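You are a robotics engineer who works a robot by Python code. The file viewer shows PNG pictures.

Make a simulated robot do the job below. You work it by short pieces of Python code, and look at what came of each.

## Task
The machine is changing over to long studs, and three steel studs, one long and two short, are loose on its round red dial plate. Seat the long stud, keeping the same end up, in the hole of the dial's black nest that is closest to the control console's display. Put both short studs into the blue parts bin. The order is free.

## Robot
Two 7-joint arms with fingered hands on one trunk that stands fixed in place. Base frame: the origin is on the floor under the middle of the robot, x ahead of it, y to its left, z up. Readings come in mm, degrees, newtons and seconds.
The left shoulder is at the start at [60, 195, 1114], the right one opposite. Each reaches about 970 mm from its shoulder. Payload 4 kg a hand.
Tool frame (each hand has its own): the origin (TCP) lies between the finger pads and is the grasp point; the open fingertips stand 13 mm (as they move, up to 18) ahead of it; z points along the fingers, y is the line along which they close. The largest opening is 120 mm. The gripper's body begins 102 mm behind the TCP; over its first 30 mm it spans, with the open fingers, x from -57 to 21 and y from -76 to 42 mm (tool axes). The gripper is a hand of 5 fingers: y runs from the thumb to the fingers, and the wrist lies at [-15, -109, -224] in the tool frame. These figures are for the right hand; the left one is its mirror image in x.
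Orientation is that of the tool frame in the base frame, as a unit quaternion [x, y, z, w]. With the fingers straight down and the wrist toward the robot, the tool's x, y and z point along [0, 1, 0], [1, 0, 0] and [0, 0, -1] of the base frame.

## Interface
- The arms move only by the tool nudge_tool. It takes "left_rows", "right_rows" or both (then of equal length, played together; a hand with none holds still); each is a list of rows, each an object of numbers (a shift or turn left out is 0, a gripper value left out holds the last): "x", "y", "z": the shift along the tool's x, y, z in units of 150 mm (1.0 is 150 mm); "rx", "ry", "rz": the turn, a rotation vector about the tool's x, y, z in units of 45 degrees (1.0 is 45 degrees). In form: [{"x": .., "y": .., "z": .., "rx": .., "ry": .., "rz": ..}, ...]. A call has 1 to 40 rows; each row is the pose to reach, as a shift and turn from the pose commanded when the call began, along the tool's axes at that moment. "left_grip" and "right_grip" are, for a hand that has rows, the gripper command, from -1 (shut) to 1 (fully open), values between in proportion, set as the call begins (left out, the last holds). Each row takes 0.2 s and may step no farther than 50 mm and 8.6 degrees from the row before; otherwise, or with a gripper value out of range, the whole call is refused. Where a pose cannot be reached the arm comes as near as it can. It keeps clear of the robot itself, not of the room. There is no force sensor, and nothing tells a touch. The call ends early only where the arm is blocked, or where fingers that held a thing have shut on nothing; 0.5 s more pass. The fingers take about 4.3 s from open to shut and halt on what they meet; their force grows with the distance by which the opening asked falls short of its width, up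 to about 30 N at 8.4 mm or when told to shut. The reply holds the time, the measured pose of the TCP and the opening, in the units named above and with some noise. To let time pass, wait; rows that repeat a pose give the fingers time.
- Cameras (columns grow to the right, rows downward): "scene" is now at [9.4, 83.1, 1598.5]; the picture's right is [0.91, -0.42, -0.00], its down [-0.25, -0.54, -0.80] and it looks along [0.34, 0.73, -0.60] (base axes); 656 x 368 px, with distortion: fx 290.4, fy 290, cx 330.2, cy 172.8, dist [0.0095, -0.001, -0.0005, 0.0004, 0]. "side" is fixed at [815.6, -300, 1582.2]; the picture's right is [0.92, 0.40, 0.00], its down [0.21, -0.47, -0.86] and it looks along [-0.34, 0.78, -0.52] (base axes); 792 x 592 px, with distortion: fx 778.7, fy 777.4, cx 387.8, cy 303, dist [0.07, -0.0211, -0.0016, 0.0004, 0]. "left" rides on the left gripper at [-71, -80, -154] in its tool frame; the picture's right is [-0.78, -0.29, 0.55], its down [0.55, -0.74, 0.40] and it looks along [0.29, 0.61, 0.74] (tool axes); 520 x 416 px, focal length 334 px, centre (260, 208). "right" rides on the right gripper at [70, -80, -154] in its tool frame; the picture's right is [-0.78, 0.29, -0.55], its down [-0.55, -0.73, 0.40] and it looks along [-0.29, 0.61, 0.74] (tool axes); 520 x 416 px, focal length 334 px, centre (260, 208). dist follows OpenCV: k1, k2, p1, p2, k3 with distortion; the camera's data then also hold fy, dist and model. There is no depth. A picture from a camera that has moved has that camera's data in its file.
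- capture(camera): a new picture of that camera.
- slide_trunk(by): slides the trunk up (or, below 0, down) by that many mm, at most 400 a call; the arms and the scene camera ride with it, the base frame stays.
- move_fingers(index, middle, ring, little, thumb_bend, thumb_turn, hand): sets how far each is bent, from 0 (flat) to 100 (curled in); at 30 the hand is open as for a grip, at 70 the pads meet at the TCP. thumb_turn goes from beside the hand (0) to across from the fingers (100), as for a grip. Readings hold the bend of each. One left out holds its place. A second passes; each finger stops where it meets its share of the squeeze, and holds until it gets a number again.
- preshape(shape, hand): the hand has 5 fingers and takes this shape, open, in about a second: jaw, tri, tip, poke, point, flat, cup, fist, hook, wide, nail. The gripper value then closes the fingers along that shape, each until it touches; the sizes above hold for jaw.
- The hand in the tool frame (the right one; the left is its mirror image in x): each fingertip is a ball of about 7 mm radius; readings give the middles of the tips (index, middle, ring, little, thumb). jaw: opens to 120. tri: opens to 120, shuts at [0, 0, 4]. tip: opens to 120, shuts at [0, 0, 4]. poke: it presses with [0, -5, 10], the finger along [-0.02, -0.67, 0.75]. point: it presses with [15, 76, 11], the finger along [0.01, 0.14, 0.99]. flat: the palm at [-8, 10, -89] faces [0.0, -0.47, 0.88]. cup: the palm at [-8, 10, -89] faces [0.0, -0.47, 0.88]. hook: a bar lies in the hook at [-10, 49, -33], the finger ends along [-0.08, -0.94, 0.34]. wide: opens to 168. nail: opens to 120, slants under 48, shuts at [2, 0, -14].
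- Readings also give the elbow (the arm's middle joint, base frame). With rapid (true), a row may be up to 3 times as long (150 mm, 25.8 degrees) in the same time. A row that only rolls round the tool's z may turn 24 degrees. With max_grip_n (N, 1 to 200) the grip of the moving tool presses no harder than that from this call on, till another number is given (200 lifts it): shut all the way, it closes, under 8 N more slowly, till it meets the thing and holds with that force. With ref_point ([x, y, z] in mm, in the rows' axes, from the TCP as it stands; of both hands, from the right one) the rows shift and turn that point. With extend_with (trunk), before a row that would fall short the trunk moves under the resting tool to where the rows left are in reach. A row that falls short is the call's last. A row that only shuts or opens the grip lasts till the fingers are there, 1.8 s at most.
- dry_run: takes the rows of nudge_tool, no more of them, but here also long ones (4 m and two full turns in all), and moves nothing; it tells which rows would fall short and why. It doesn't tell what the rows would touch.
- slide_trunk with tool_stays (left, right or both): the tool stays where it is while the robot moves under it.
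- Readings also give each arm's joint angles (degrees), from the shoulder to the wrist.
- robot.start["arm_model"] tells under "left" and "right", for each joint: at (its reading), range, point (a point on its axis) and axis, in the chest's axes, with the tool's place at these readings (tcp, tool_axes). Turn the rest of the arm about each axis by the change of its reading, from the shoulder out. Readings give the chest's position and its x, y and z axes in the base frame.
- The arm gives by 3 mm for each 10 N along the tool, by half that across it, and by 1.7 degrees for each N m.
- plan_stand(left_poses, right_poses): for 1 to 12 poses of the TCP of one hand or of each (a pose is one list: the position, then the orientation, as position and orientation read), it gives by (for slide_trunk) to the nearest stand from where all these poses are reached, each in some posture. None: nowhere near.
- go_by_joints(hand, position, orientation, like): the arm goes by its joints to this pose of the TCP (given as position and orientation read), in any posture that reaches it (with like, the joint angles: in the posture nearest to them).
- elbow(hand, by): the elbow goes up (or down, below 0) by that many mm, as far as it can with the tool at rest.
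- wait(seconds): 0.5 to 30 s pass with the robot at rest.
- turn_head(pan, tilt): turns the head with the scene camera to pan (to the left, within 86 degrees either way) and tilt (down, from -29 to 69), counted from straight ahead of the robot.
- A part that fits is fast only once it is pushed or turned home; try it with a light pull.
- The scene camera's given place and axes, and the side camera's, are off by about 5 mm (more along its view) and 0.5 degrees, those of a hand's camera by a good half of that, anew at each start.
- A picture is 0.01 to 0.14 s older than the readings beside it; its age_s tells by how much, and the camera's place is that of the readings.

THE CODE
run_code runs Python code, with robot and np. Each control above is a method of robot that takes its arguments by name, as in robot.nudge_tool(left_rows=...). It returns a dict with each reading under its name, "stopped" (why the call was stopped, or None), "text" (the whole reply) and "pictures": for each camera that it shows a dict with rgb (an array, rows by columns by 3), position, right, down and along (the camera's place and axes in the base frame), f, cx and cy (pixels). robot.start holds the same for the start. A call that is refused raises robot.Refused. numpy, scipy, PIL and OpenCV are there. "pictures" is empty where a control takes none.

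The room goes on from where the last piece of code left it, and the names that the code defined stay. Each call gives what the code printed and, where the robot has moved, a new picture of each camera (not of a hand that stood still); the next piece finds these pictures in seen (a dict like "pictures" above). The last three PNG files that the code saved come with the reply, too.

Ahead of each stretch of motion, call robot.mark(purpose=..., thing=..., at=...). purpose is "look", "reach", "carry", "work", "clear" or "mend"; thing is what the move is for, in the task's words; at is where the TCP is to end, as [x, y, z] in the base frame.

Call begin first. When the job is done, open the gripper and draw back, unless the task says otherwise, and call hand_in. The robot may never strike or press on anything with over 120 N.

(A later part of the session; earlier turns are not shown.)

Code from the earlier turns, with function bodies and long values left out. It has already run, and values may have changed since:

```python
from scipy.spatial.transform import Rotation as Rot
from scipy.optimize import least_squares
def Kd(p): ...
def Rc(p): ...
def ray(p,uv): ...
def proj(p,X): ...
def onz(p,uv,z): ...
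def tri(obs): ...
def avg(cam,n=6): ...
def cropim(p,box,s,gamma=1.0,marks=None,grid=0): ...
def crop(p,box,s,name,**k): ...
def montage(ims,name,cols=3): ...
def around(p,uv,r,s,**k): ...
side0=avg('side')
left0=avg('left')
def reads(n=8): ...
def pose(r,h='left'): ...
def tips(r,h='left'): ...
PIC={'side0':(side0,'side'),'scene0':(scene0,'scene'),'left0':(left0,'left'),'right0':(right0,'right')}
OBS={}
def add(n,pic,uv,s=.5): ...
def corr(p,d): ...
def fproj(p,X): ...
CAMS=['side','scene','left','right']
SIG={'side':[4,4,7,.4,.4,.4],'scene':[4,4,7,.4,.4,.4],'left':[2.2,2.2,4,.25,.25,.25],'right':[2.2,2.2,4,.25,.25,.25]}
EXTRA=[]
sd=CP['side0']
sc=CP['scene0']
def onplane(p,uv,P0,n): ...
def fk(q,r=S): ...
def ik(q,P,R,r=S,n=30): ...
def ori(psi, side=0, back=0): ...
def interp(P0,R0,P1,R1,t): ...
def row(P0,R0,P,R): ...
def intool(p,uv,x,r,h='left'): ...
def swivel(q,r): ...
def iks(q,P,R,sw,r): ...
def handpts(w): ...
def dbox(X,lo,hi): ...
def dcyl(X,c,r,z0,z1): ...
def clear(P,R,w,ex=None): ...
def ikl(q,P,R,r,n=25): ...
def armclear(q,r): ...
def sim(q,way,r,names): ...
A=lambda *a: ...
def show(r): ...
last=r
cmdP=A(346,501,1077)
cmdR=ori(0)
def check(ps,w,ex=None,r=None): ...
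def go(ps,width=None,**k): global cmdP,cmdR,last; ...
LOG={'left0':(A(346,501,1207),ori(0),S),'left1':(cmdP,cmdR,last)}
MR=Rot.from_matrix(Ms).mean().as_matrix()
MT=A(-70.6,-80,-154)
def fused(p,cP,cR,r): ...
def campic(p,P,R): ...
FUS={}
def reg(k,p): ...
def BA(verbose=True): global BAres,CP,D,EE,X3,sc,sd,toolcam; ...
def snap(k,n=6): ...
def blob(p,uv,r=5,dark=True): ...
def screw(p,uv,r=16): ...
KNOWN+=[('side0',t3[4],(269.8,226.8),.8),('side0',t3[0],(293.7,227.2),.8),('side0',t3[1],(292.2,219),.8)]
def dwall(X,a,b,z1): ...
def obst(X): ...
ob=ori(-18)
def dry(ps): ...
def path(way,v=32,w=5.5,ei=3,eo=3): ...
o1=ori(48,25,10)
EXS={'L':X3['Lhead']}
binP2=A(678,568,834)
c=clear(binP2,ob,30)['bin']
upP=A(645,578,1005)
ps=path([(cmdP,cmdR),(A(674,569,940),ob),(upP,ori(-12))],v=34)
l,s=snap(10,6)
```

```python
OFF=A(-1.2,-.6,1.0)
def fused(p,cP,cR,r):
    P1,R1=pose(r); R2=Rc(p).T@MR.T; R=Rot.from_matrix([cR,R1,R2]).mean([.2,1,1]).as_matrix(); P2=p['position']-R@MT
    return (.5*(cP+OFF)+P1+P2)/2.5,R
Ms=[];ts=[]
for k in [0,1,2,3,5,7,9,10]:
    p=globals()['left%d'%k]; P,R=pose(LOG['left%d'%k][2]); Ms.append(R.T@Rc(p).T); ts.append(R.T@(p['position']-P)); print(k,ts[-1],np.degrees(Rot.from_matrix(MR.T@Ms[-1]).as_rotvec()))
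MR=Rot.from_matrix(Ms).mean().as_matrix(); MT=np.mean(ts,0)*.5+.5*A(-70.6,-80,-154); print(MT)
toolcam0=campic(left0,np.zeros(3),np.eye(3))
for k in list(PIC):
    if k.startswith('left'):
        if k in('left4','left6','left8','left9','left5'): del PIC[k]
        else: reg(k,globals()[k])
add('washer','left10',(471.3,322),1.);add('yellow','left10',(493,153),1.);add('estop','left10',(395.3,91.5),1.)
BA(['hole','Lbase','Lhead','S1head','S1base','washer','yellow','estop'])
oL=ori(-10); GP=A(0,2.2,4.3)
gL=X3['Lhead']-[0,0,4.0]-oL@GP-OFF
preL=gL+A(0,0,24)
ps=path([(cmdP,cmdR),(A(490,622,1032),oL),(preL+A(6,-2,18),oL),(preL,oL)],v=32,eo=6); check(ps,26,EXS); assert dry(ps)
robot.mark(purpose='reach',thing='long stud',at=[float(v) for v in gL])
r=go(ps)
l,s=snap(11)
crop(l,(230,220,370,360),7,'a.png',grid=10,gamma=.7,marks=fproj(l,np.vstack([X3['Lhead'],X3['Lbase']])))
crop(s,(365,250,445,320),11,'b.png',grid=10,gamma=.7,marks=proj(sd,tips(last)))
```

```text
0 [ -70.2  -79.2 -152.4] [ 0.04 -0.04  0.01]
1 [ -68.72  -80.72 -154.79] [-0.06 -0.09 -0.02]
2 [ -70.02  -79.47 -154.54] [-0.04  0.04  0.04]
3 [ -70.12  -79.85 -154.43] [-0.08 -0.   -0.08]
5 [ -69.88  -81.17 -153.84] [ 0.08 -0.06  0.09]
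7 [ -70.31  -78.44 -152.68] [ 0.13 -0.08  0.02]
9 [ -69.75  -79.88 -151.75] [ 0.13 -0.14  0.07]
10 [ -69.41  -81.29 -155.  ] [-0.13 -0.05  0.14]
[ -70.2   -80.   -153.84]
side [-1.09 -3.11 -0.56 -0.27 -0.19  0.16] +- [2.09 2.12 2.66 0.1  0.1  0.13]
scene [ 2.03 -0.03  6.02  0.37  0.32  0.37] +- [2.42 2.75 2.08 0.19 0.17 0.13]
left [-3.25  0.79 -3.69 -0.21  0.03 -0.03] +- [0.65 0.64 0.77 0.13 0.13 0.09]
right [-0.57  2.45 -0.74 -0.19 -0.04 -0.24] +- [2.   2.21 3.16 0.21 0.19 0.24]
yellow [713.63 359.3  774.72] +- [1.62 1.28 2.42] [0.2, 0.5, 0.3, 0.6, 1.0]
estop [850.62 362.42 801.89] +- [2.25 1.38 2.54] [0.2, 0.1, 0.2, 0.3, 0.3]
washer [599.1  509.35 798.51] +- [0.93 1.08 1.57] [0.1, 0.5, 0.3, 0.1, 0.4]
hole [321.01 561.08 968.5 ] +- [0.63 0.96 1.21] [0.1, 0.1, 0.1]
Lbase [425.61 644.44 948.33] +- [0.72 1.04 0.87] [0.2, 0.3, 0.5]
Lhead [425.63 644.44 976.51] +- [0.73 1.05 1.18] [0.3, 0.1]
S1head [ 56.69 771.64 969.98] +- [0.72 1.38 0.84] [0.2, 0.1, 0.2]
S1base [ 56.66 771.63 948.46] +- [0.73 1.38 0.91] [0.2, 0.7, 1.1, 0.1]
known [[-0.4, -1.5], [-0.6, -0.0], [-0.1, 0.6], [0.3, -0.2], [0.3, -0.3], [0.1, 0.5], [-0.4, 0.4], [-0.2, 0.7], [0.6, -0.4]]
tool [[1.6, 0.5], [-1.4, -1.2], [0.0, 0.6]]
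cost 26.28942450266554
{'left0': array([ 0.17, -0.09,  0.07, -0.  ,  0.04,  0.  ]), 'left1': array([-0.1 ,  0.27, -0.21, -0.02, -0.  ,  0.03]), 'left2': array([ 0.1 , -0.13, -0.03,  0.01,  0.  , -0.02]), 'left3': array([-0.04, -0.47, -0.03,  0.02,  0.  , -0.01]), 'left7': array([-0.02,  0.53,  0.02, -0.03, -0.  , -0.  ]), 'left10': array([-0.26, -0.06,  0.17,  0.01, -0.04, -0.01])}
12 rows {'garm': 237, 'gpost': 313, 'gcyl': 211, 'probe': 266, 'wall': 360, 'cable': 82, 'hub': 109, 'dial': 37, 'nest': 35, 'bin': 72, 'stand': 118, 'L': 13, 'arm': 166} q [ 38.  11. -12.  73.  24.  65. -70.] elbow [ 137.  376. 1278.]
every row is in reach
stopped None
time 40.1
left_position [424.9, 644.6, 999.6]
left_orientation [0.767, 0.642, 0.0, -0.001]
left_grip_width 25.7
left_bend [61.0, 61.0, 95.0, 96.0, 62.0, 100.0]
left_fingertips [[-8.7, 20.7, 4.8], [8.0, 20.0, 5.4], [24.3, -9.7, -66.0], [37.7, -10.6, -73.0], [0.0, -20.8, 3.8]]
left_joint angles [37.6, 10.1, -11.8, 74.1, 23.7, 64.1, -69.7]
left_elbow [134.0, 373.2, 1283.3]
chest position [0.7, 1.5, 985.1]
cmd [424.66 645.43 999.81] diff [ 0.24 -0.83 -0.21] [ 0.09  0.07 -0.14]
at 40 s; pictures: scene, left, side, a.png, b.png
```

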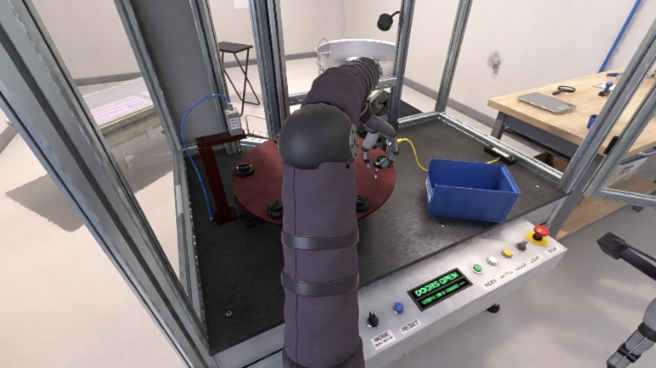

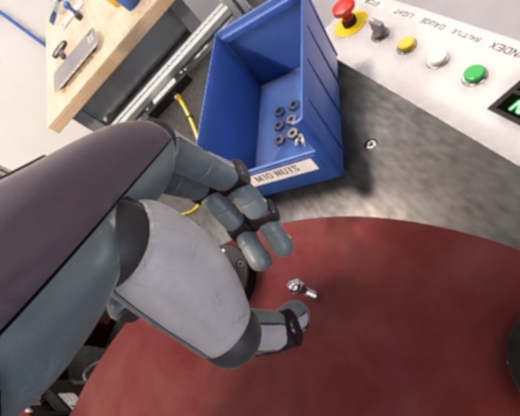

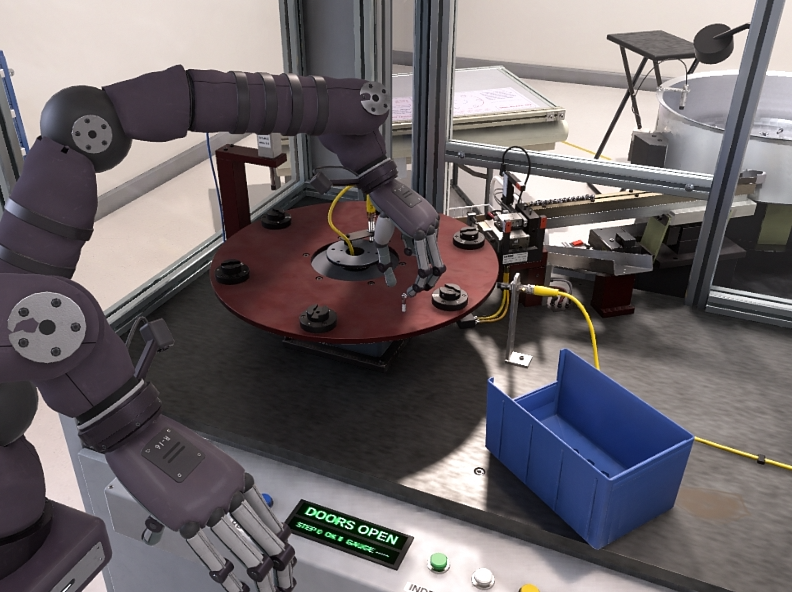

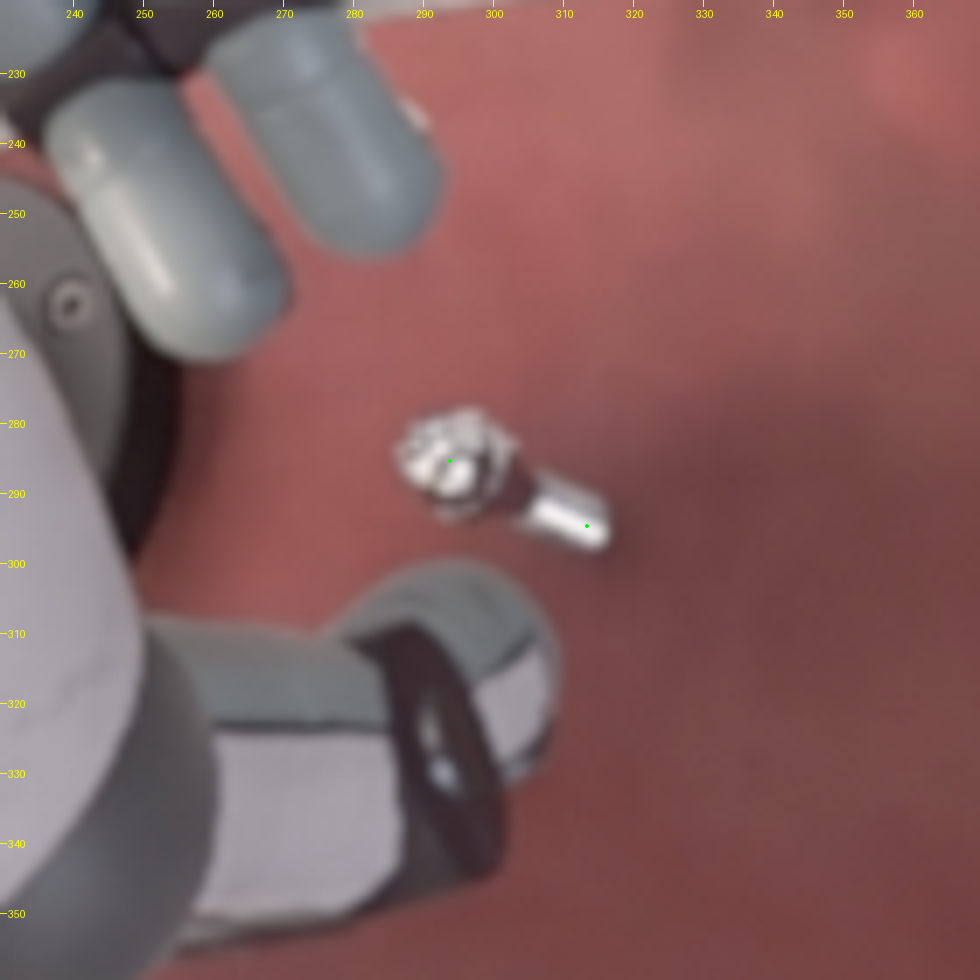

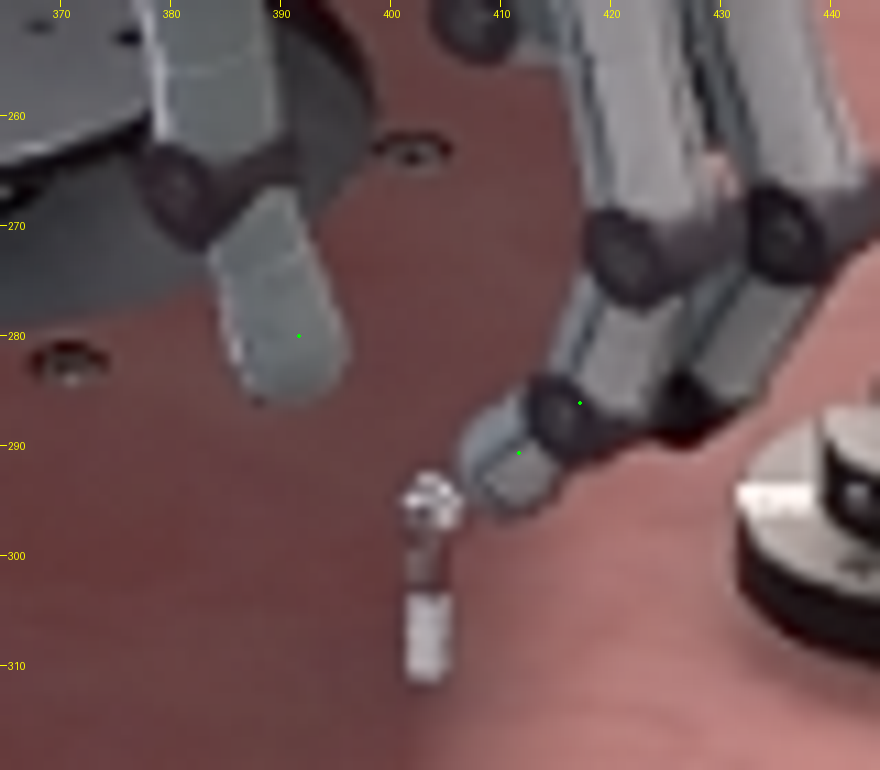

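```python
HANDOBS=[('left0',A(0.3,-67,1.5),(257.8,173.3),.8),('left1',A(.3,-67,1.2),(265.2,260.8),.7),('left1',A(-9.3,67.3,5),(350.3,285.7),.7),
('left3',A(0,-22.3,3.6),(269.8,226.8),.6),('left3',A(-9,21,4.8),(293.7,227.2),.6),('left3',A(9,21.6,4.4),(292.2,219),.6),
('left7',A(0,-22.3,3.6),(230,230),.6),('left7',A(-9,21,4.8),(253.6,225.5),.6),('left7',A(9,21.8,4.4),(250.6,219),.6),
('left11',A(0,-21,3.6),(390.7,281),.5),('left11',A(-8.8,20.2,4.8),(410.8,291.8),.5)]
KNOWN=[k for k in KNOWN[:4] if not(k[0]=='side0' and k[2][0]>200)]
TOOLOBS=[(A(-9,21,4.8),(281,243.4),1.2),(A(9,21.6,4.4),(258.2,257.8),1.2),(A(0,-22.3,3.6),(294,316.8),1.2),(A(-8.8,20.2,4.8),(281.8,245.5),1.2),(A(8.8,20.4,4.6),(259.5,259.7),1.2),(A(0,-21,3.6),(294.5,314.3),1.2)]
def axes(p): return np.array([p['right'],p['down'],p['along']])
def t2w(cp,tc,X): return cp['position']+axes(cp).T@(axes(tc)@(X-tc['position']))
def w2t(cp,tc,X): return tc['position']+axes(tc).T@(axes(cp)@(X-cp['position']))
import inspect
def BA(verbose=True):
    global D,X3,CP,BAres,EE,toolcam,sd,sc
    names=[n for n in OBS if len(OBS[n])>=2]
    mov=[k for k in PIC if PIC[k][1]!='side']
    x0=np.concatenate([np.concatenate([D[c] for c in CAMS]),np.concatenate([EE.get(k,np.zeros(6)) for k in mov])]+[X3[n] if n in X3 else tri([(corr(PIC[o[0]][0],D[PIC[o[0]][1]]),o[1]) for o in OBS[n]])[0] for n in names])
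    def unpack(x):
        D={c:x[6*i:6*i+6] for i,c in enumerate(CAMS)}
        E={k:x[24+6*i:30+6*i] for i,k in enumerate(mov)}
        o=24+6*len(mov); X={n:x[o+3*i:o+3*i+3] for i,n in enumerate(names)}
        CP={k:corr(p,D[c]+E.get(k,0)) for k,(p,c) in PIC.items()}
        return D,E,X,CP
    def res(x):
        D,E,X,CP=unpack(x); r=[]
        for n in names:
            for pic,uv,s in OBS[n]: r.append((fproj(CP[pic],X[n])-uv)/s)
        for pic,Xk,uv,s in KNOWN: r.append((fproj(CP[pic],Xk)-uv)/s)
        tc=corr(toolcam0,D['left'])
        for Xk,uv,s in TOOLOBS: r.append((fproj(tc,Xk)-uv)/s)
        for k,Xk,uv,s in HANDOBS: r.append((fproj(CP['side0'],t2w(CP[k],tc,Xk))-uv)/s)
        for c in CAMS: r.append(D[c]/SIG[c])
        for k in mov: r.append(E[k]/(A(.7,.7,.7,.07,.07,.07) if k.startswith('left') else A(.8,.8,.8,.08,.08,.08)))
        for grp,s in [(['Lbase','S1base','S2base'],.3),([n for n in names if n.startswith('sc')],.2),(['S1head','S2head'],.2)]:
            z=np.array([X[n][2] for n in grp]); r.append((z-z.mean())/s)
        r.append([(X['sc3'][2]-X['Lbase'][2]-.2)/.5])
        for a in ['L','S1','S2']: r.append((X[a+'head']-X[a+'base'])[:2]/.1)
        for f in EXTRA: r.append(np.atleast_1d(f(X)))
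        return np.concatenate(r)
    sol=least_squares(res,x0,loss='soft_l1',f_scale=2.,max_nfev=15); BAres=sol
    D,EE,X3,CP=unpack(sol.x); toolcam=corr(toolcam0,D['left']); sd=CP['side0'];sc=CP['scene0']
    C=np.linalg.inv(sol.jac.T@sol.jac); s_=np.sqrt(np.diag(C)); o=24+6*len(mov)
    for i,c in enumerate(CAMS[:3]): print(c,D[c],'+-',s_[6*i:6*i+6])
    for i,n in enumerate(names):
        if verbose is True or n in verbose: print(n,X3[n],'+-',s_[o+3*i:o+3*i+3],[round(float(np.linalg.norm(fproj(CP[p],X3[n])-uv)),1) for p,uv,s in OBS[n]])
    print('hand',[(fproj(sd,t2w(CP[k],toolcam,Xk))-uv).round(1).tolist() for k,Xk,uv,s in HANDOBS]);print('tool',[(fproj(toolcam,Xk)-uv).round(1).tolist() for Xk,uv,s in TOOLOBS]); print('cost',sol.cost)
    for k in mov:
        if k.startswith('left'): T=t2w(CP[k],toolcam,np.zeros(3)); print(k,'true-cmd',T-LOG[k][0],'true-read',T-pose(LOG[k][2])[0])
add('Lhead','left11',(292,284.6));add('Lbase','left11',(312.3,293.6))
montage([around(l,fproj(l,X3[n]),16,10,grid=5,marks=fproj(l,X3[n])) for n in ['washer','green','yellow','estop','dTR','Lhead']],'a.png')
BA(['hole','Lbase','Lhead'])
for n in ['Lhead','Lbase']: print(n,w2t(CP['left11'],toolcam,X3[n]))
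```

```text
side [-1.87 -4.   -1.24 -0.24 -0.16  0.05] +- [1.97 2.05 2.49 0.1  0.09 0.11]
scene [1.86 0.43 5.36 0.46 0.34 0.32] +- [2.42 2.8  2.09 0.19 0.16 0.13]
left [-3.99  0.39 -4.69 -0.19 -0.01 -0.07] +- [0.51 0.54 0.69 0.13 0.12 0.09]
hole [321.15 560.86 970.09] +- [0.61 0.87 1.13] [0.2, 0.1, 0.1]
Lbase [425.86 644.29 950.07] +- [0.6  0.71 0.67] [0.3, 0.3, 0.6, 0.3]
Lhead [425.86 644.3  978.59] +- [0.6  0.71 0.82] [0.2, 0.2, 0.3]
hand [[-0.3, -0.5], [0.3, -0.1], [0.0, 0.2], [-0.4, 0.3], [-0.0, 0.4], [0.5, -0.1], [-0.4, 0.0], [0.5, 0.5], [0.3, -0.4], [-0.0, -0.1], [-0.4, -0.2]]
tool [[1.0, 0.1], [-0.3, -0.3], [0.1, 0.5], [0.3, -0.8], [-0.6, -0.6], [-1.2, 0.7]]
cost 28.168052031889747
left0 true-cmd [-0.25  0.37 -0.64] true-read [ 0.35 -0.73 -0.84]
left1 true-cmd [-0.68 -0.17  0.65] true-read [-0.98  0.93  0.75]
left2 true-cmd [-1.36  0.48  1.31] true-read [ 0.36 -0.18  0.39]
left3 true-cmd [-1.38 -0.91  2.01] true-read [ 0.72 -0.05  0.54]
left7 true-cmd [-1.47 -0.31  2.05] true-read [-0.33  0.52 -0.52]
left10 true-cmd [-0.65 -1.88  0.5 ] true-read [-0.05  1.42  0.9 ]
left11 true-cmd [-1.26 -1.49 -0.3 ] true-read [-1.5  -0.67 -0.09]
Lhead [ 0.76  2.39 20.91]
Lbase [ 0.7   2.45 49.43]
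at 40 s; pictures: a.png
```

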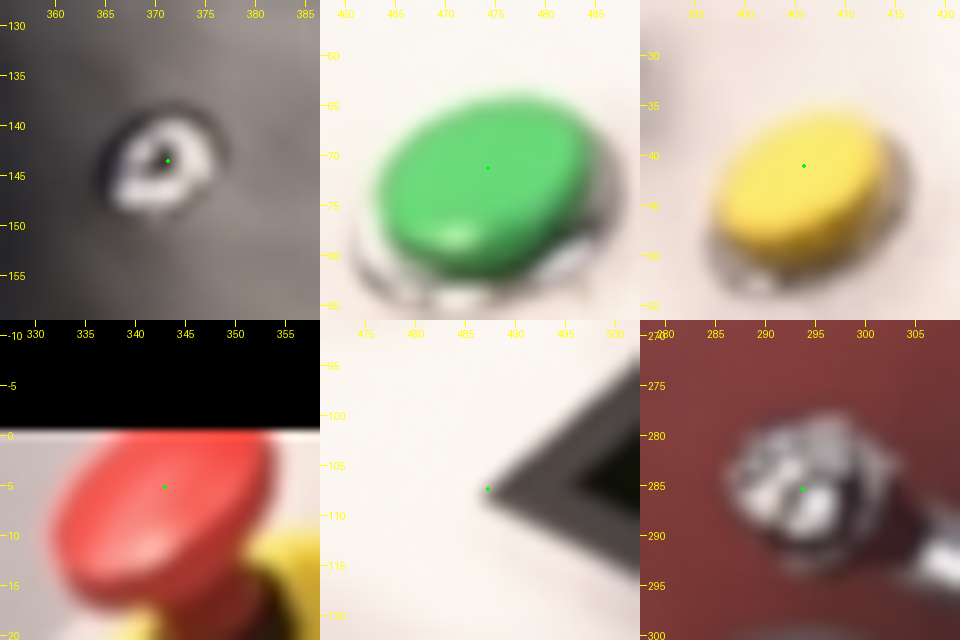

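```python
for n,uv in dict(washer=(370.6,143.9),green=(473.5,71.8),yellow=(405.3,41.7),dTR=(486.3,108)).items(): add(n,'left11',uv)
print('held ball was at',onplane(toolcam,(271,273.5),A(0,0,0),A(1,0,0)))
gL=cmdP+oL@A(.7,.1,20.6)
robot.mark(purpose='reach',thing='long stud',at=[float(v) for v in gL])
r=go(path([(cmdP,cmdR),(gL,oL)],v=8,ei=2,eo=3))
l,s=snap(12,8)
crop(l,(240,230,330,320),11,'a.png',grid=5,gamma=.7,marks=fproj(toolcam,np.array([[0,2.3,.3],[0,2.3,28.8]])))
crop(s,(375,270,435,320),14,'b.png',grid=5,gamma=.7,marks=proj(sd,tips(last)))
print(fproj(toolcam,np.array([[0,2.3,.3],[0,2.3,28.8]])))
```

```text
held ball was at [ 0.    2.09 -5.36]
stopped None
time 41.5
left_position [423.6, 644.8, 979.8]
left_orientation [0.767, 0.642, 0.0, -0.001]
left_grip_width 25.7
left_bend [61.0, 61.0, 95.0, 96.0, 62.0, 100.0]
left_fingertips [[-8.7, 20.7, 4.8], [8.0, 20.0, 5.4], [24.3, -9.7, -66.0], [37.7, -10.6, -73.0], [0.0, -20.8, 3.8]]
left_joint angles [38.3, 10.9, -12.0, 75.9, 24.8, 61.9, -71.7]
left_elbow [132.6, 376.0, 1280.2]
chest position [0.7, 1.4, 985.1]
cmd [424.88 646.1  979.21] diff [-1.28 -1.3   0.59] [ 0.09  0.07 -0.14]
[[276.1  275.69]
 [299.22 286.84]]
at 41 s; pictures: scene, left, side, a.png, b.png
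```

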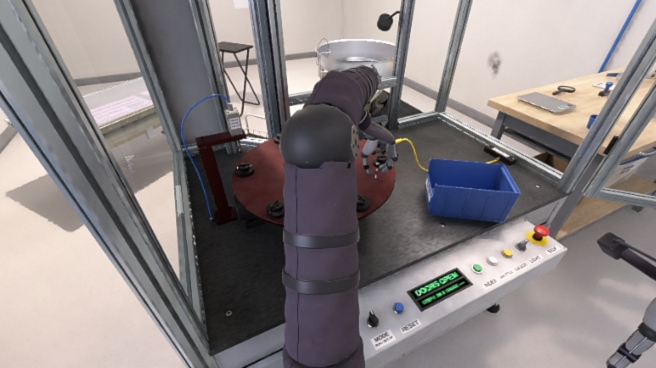

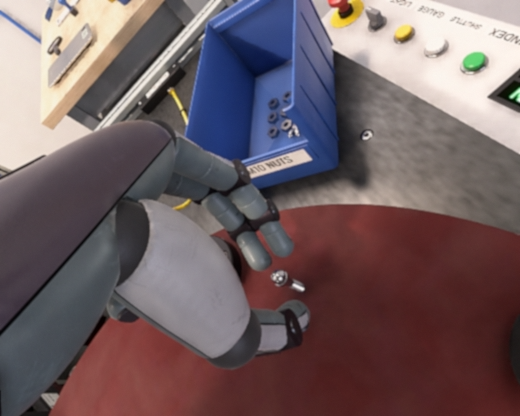

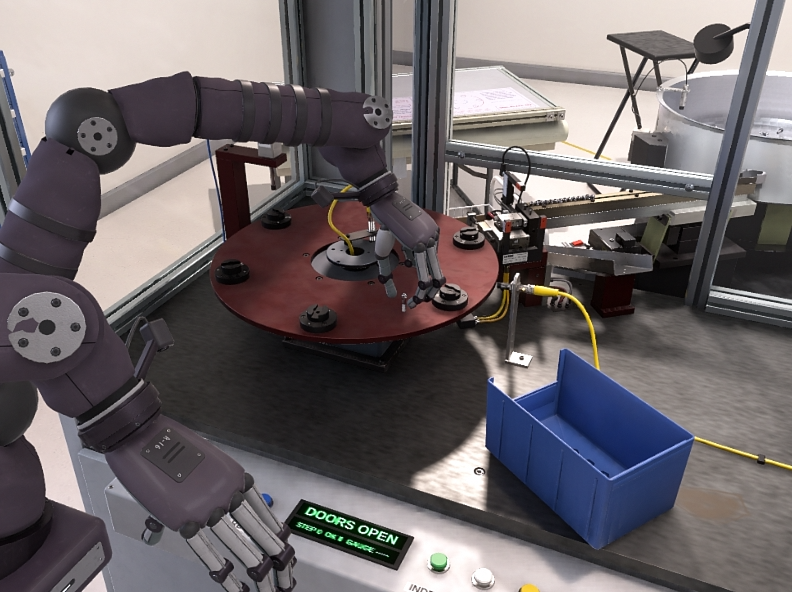

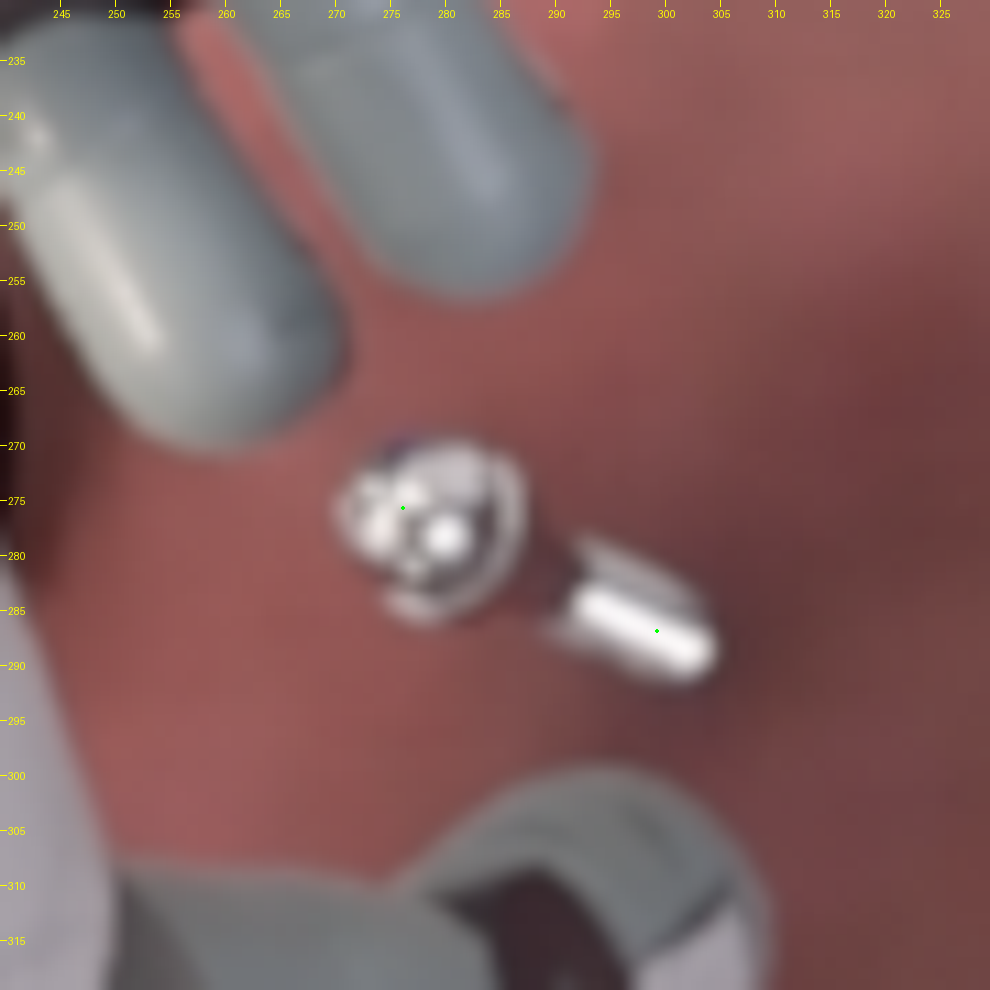

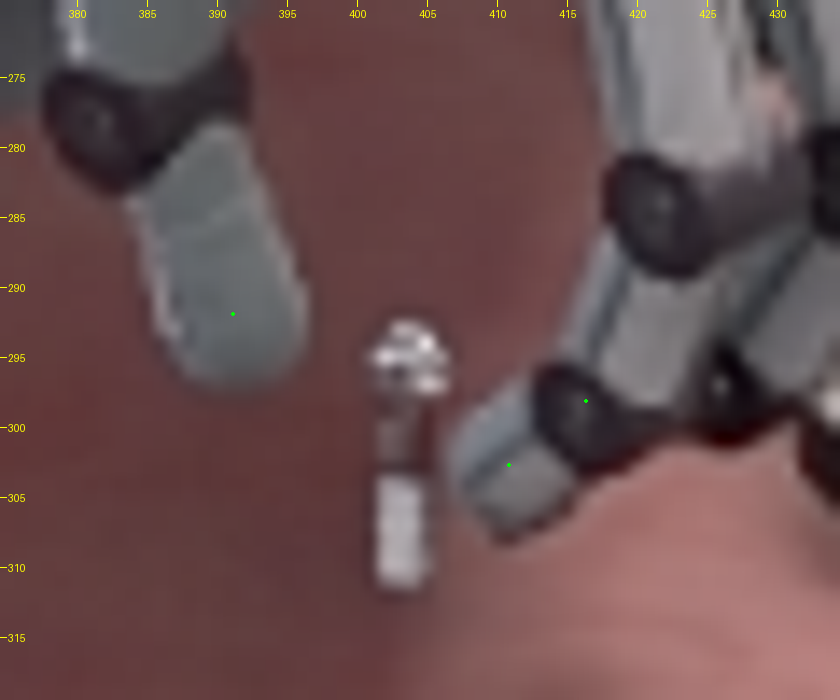

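```python
r=go([(cmdP,cmdR)],width=0,max_grip_n=5)
l,s=snap(13,8)
crop(l,(240,230,330,320),11,'a.png',grid=5,gamma=.7,marks=fproj(toolcam,np.array([[0,2.3,.3],[0,2.3,28.8]])))
crop(s,(375,270,435,320),14,'b.png',grid=5,gamma=.7)
```

```text
stopped None
time 43.3
left_position [423.5, 644.8, 979.7]
left_orientation [0.767, 0.642, 0.0, -0.001]
left_grip_width 0.0
left_bend [70.0, 70.0, 100.0, 100.0, 70.0, 100.0]
left_fingertips [[-9.8, 6.0, 4.9], [8.0, 6.6, 5.3], [24.2, -8.8, -73.8], [36.5, -9.4, -80.0], [-1.0, -8.2, 3.9]]
left_joint angles [38.3, 10.9, -12.0, 76.0, 24.8, 61.9, -71.7]
left_elbow [132.6, 376.0, 1280.2]
chest position [0.7, 1.4, 985.1]
cmd [424.88 646.1  979.21] diff [-1.38 -1.3   0.49] [ 0.09  0.07 -0.14]
at 43 s; pictures: scene, left, side, a.png, b.png
```

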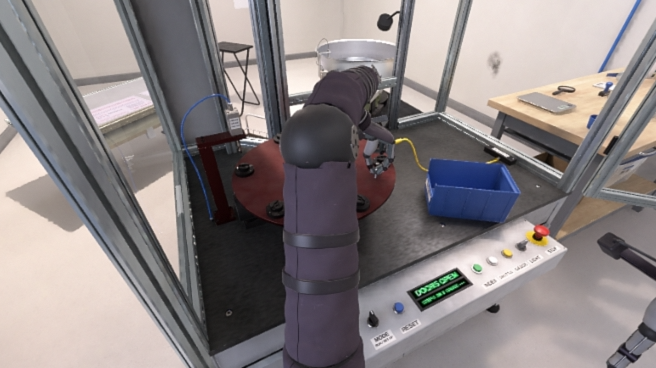

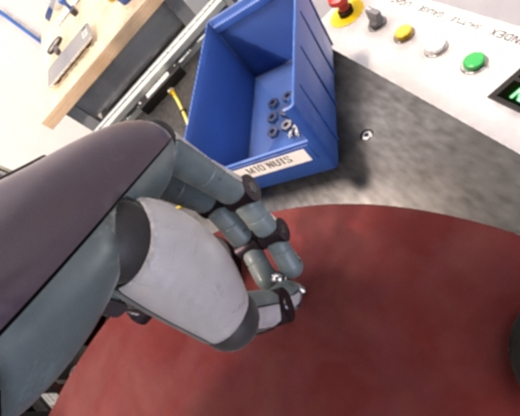

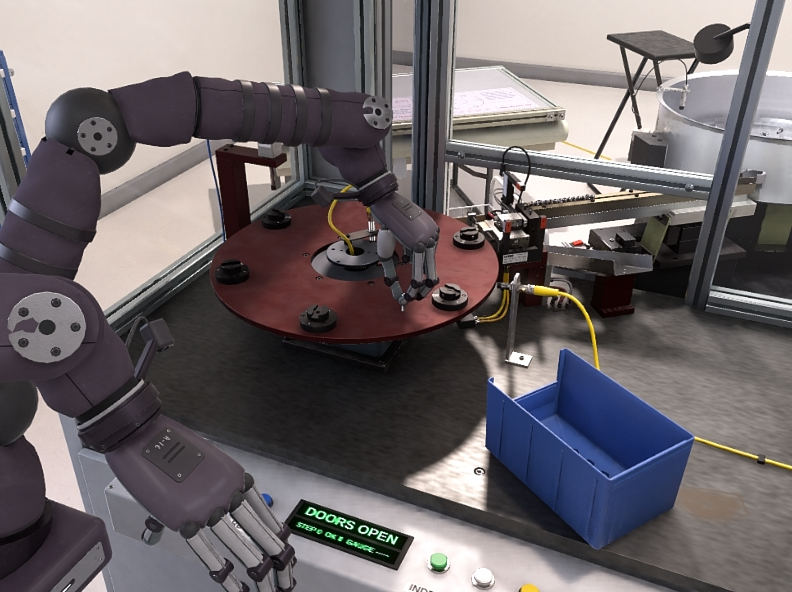

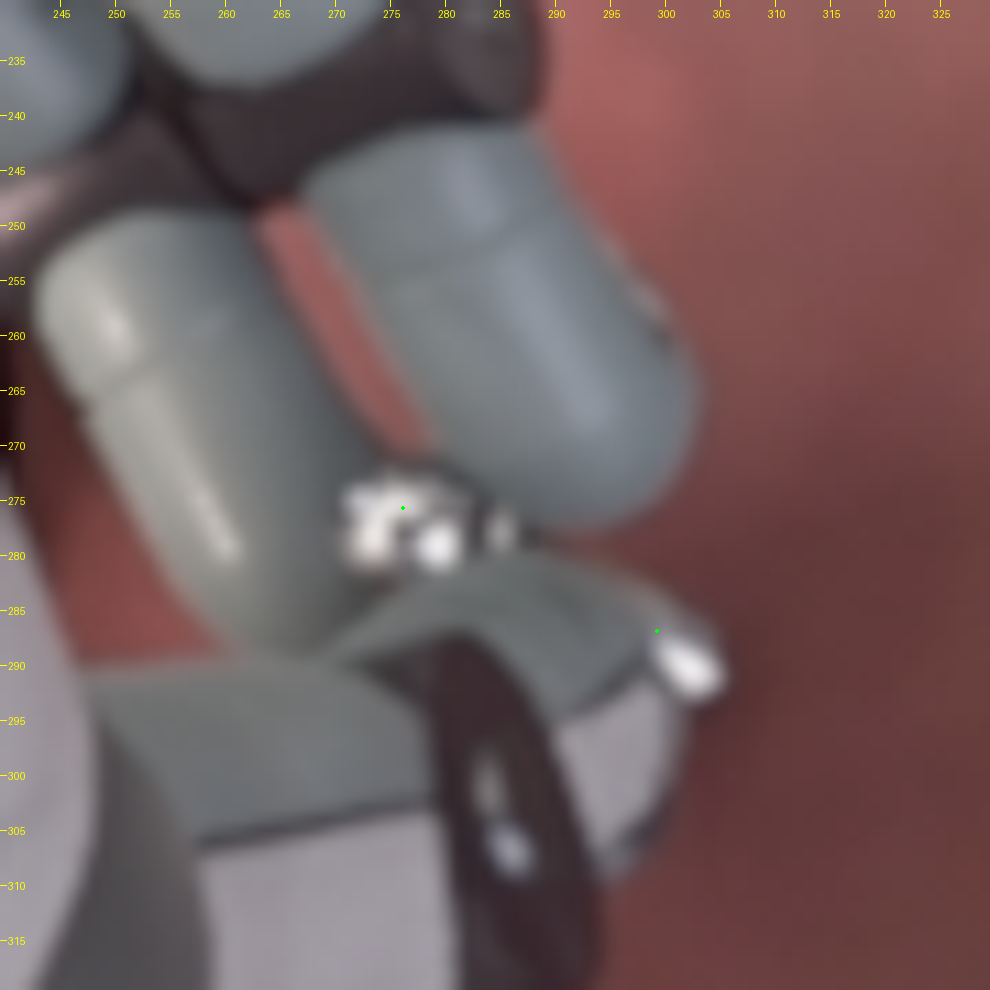

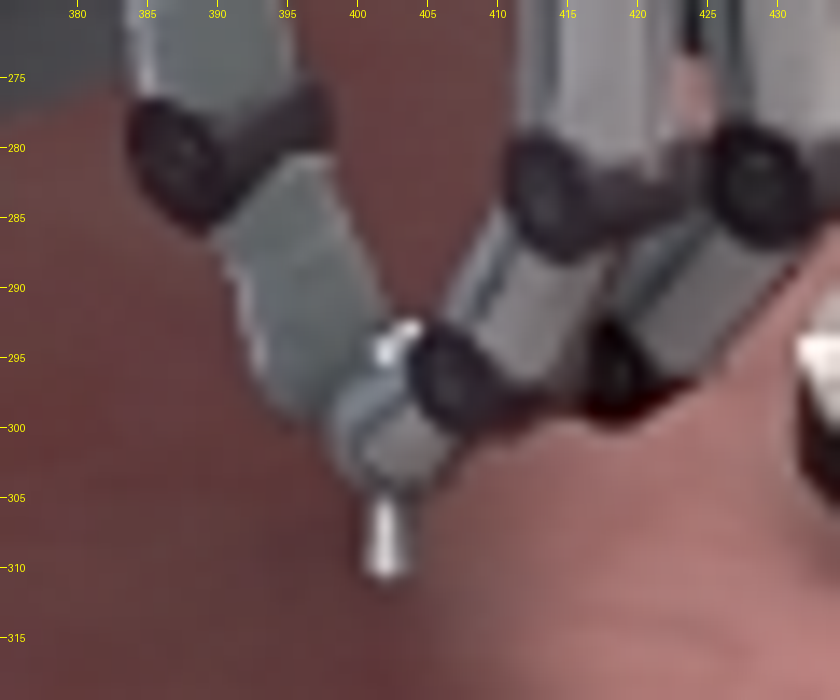

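```python
OFF=A(-1.3,-1.2,.3); Bt=A(-.8,1.0,28)
H=X3['hole'].copy(); overH=H+[0,0,14]-oL@Bt-OFF
ps=path([(cmdP,cmdR),(cmdP+A(-1,-1,22),oL),(A(385,612,1022),oL),(overH+A(12,10,7),oL),(overH,oL)],v=18,ei=4,eo=5); check(ps,2); assert dry(ps)
print([np.round(p[0]).tolist() for p in ps])
robot.mark(purpose='carry',thing='long stud',at=[float(v) for v in overH-[0,0,26]])
r=go(ps)
l,s=snap(14,10); scene14=avg('scene',8)
crop(l,(255,240,365,350),9,'a.png',grid=5,gamma=.6,marks=fproj(l,H))
crop(s,(290,275,345,337),16,'b.png',grid=5,gamma=.6,marks=fproj(sd,H))
crop(scene14,(335,175,380,220),18,'c.png',grid=5,gamma=.6)
```

```text
13 rows {'garm': 230, 'gpost': 286, 'gcyl': 202, 'probe': 258, 'wall': 257, 'cable': 71, 'hub': 112, 'dial': 21, 'nest': 25, 'bin': 159, 'stand': 108, 'arm': 108} q [ 37. -11. -12. 100.  20.  59. -71.] elbow [  29.  303. 1321.]
every row is in reach
[[425.0, 646.0, 983.0], [425.0, 646.0, 992.0], [423.0, 644.0, 1004.0], [412.0, 635.0, 1014.0], [400.0, 625.0, 1019.0], [387.0, 614.0, 1022.0], [374.0, 603.0, 1022.0], [360.0, 593.0, 1021.0], [347.0, 583.0, 1020.0], [336.0, 575.0, 1019.0], [328.0, 569.0, 1017.0], [324.0, 565.0, 1013.0], [322.0, 563.0, 1012.0]]
stopped None
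time 46.3
left_position [321.0, 561.6, 1011.3]
left_orientation [0.767, 0.642, 0.0, 0.0]
left_grip_width 0.0
left_bend [70.0, 70.0, 100.0, 100.0, 70.0, 100.0]
left_fingertips [[-9.8, 6.0, 4.9], [9.8, 5.7, 4.3], [24.0, -7.9, -76.3], [37.0, -7.8, -82.3], [0.5, -7.8, 4.9]]
left_joint angles [36.5, -12.0, -11.9, 100.4, 19.6, 59.4, -70.8]
left_elbow [23.5, 302.0, 1319.8]
chest position [0.3, 1.1, 985.1]
cmd [ 321.61  563.02 1011.79] diff [-0.61 -1.42 -0.49] [ 0.    0.   -0.14]
at 46 s; pictures: scene, left, side, a.png, b.png, c.png
```

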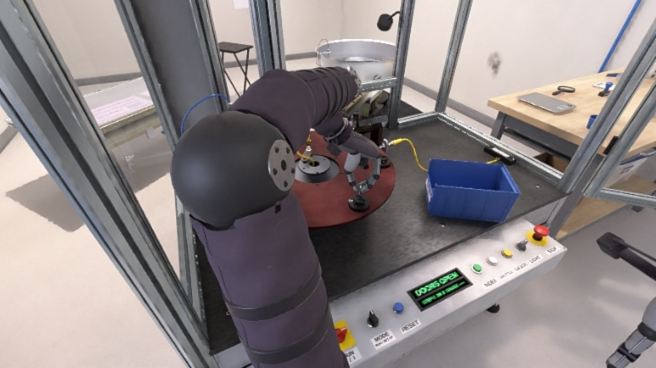

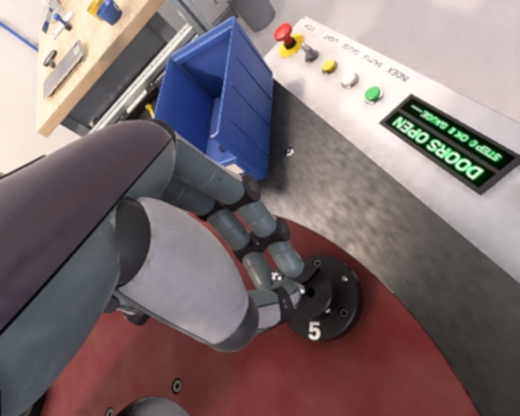

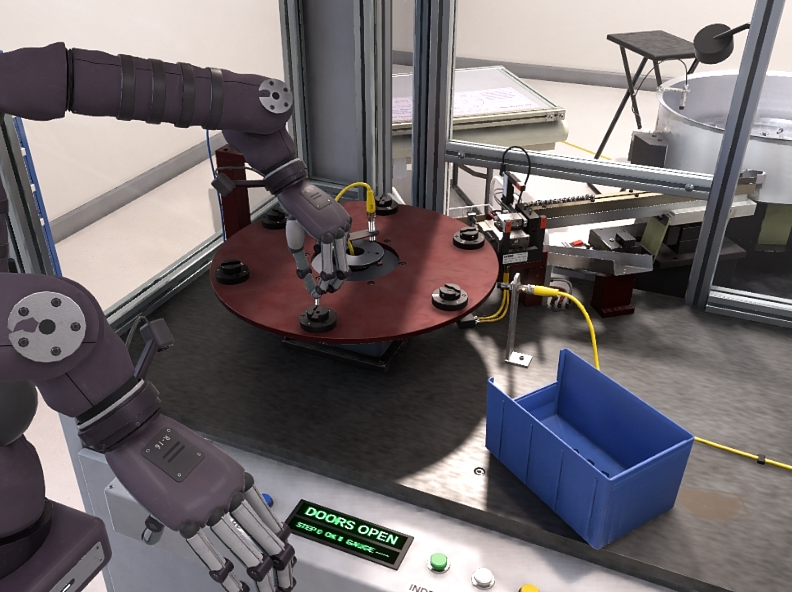

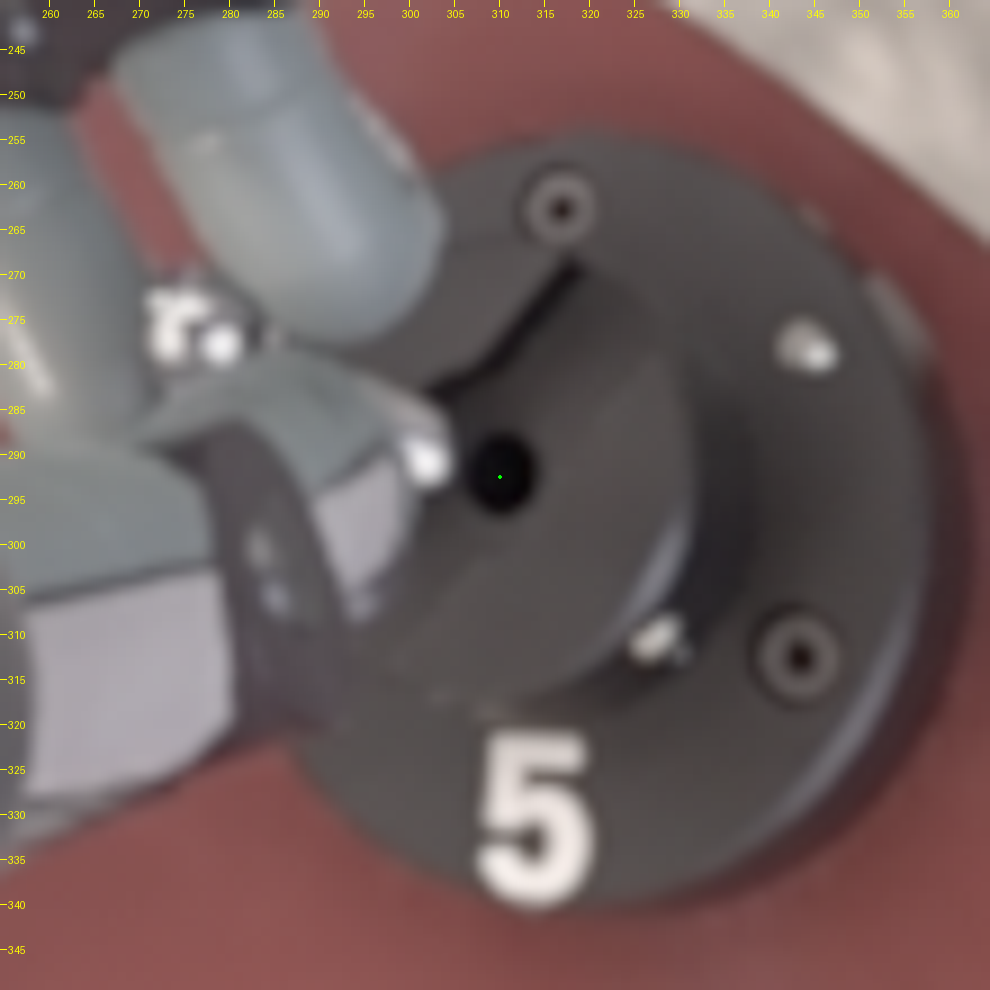

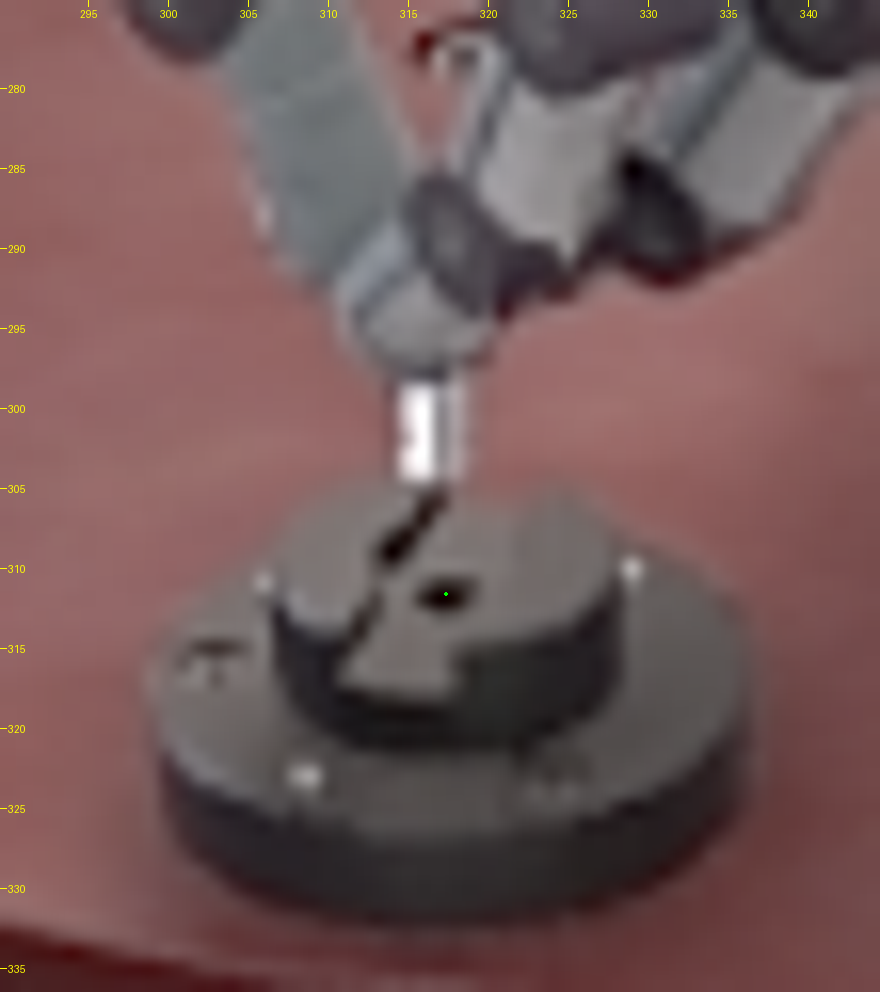

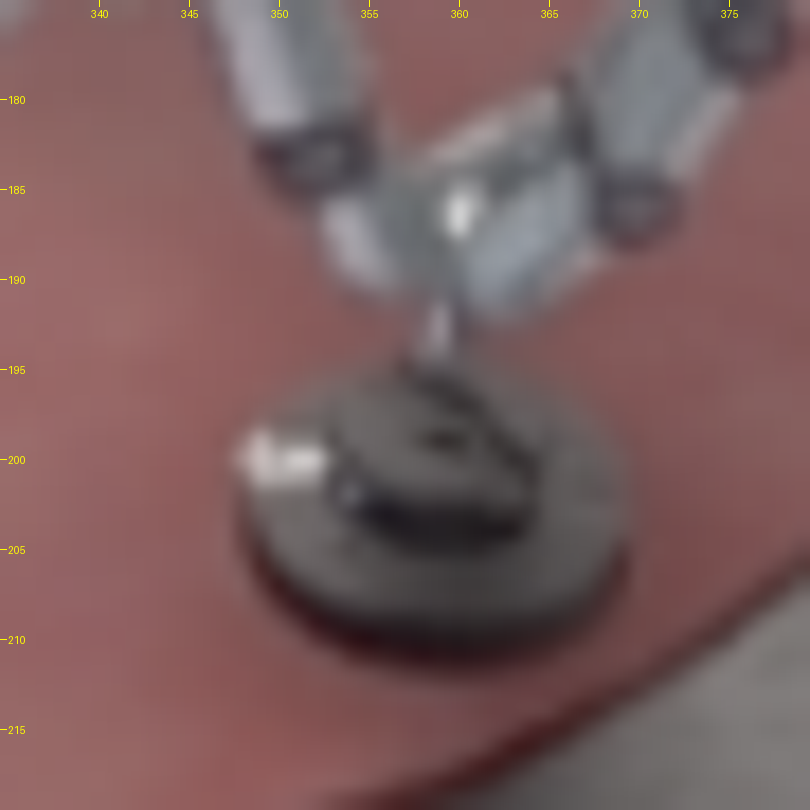

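```python
hl=blob(l,(310,292),6); hs=blob(s,(317.2,311.7),2); hs0=blob(side0,(317.2,311.7),2); print(hl,hs,hs0)
def gray(p): return np.asarray(p['rgb'],float).mean(2)
np.set_printoptions(linewidth=200,precision=2)
print('side G rows 300-303'); print(np.asarray(s['rgb'])[298:307,311:323,1].round().astype(int))
print('side R-G'); print((np.asarray(s['rgb'])[298:307,311:323,0]-np.asarray(s['rgb'])[298:307,311:323,1]).round().astype(int))
print('hole'); print(gray(s)[308:316,312:323].round().astype(int))
print('hole left'); print(gray(l)[285:300,303:318].round().astype(int))
montage([cropim(p,(266,264,318,302),12,grid=5,gamma=.6) for p in (left12,left13,left14)],'a.png',2)
```

```text
[310.31 292.1 ] [317.22 311.74] [317.23 311.73]
side G rows 300-303
[[ 55  58  58  46  48  38  29  76  62  58  60  60]
 [ 54  54  56  41 137 185 100 123  74  57  59  59]
 [ 55  52  53  50 176 253  94 116  72  56  58  60]
 [ 57  55  52  48 163 253  89 114  74  59  61  61]
 [ 58  57  55  46 130 250  91 108  65  58  60  59]
 [ 58  59  57  57 198 255  96 114  73  57  57  56]
 [ 58  60  60  60 168 208 100 105  63  55  53  51]
 [ 64  65  67  65  71  61  39  62  56  56  54  53]
 [ 68  68  70  74  73  15  16  63  64  63  61  58]]
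side R-G
[[43 35 25 14  6  3  4 11 23 37 46 49]
 [47 43 35 24 11  4  4 13 28 41 48 50]
 [48 47 42 32 17  2  5 14 29 43 49 50]
 [48 48 44 35 20  2  6 14 30 43 49 50]
 [48 47 44 34 20  5  6 15 30 43 49 50]
 [46 43 40 31 18  0  8 16 31 43 48 49]
 [38 35 31 23 14  8 10 20 33 43 47 47]
 [26 23 19 15 10  8 13 22 31 38 41 40]
 [15 13 11  9  7  8 12 18 23 27 29 28]]
hole
[[76 61 19  5 41 79 73 71 72 72 62]
 [74 31  1 19 68 74 71 71 71 71 60]
 [77 42 28 58 77 77 77 74 73 71 63]
 [75 53 70 74 44 18 19 33 67 66 62]
 [61 30 69 63 14  1  4 36 66 65 63]
 [21 31 67 67 64 40 45 62 68 66 64]
 [11 54 66 64 66 68 66 60 58 54 48]
 [39 65 63 62 64 61 42 29 25 19 17]]
hole left
[[ 45  22  13  14  15  16  16  18  20  21  23  26  28  30  31]
 [ 76  41  18  15  16  16  17  18  19  21  23  27  29  31  32]
 [ 91  56  24  16  16  15  14  14  16  18  23  28  31  32  33]
 [ 97  65  30  17  16  12   7   6   6  10  18  27  32  34  34]
 [132  84  36  17  13   7   3   1   2   2   9  22  31  34  35]
 [184 115  45  16   9   4   2   2   1   1   3  14  27  34  35]
 [202 127  47  14   6   3   3   2   1   1   1  10  26  34  36]
 [172 105  38  12   5   2   2   2   2   1   1   9  25  36  38]
 [105  60  24  12   4   2   2   2   2   1   1  11  27  35  38]
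 [ 39  25  19  14   6   2   2   2   1   1   2  16  31  36  36]
 [ 19  21  22  20  12   4   1   1   1   1   8  23  34  37  36]
 [ 21  22  24  24  21  13   6   3   4  11  22  31  36  37  36]
 [ 23  24  25  27  28  25  20  17  19  26  33  37  37  36  35]
 [ 24  25  26  28  30  31  31  31  31  33  37  37  37  36  35]
 [ 26  27  28  29  30  31  32  34  34  35  37  37  36  36  35]]
at 46 s; pictures: a.png
```

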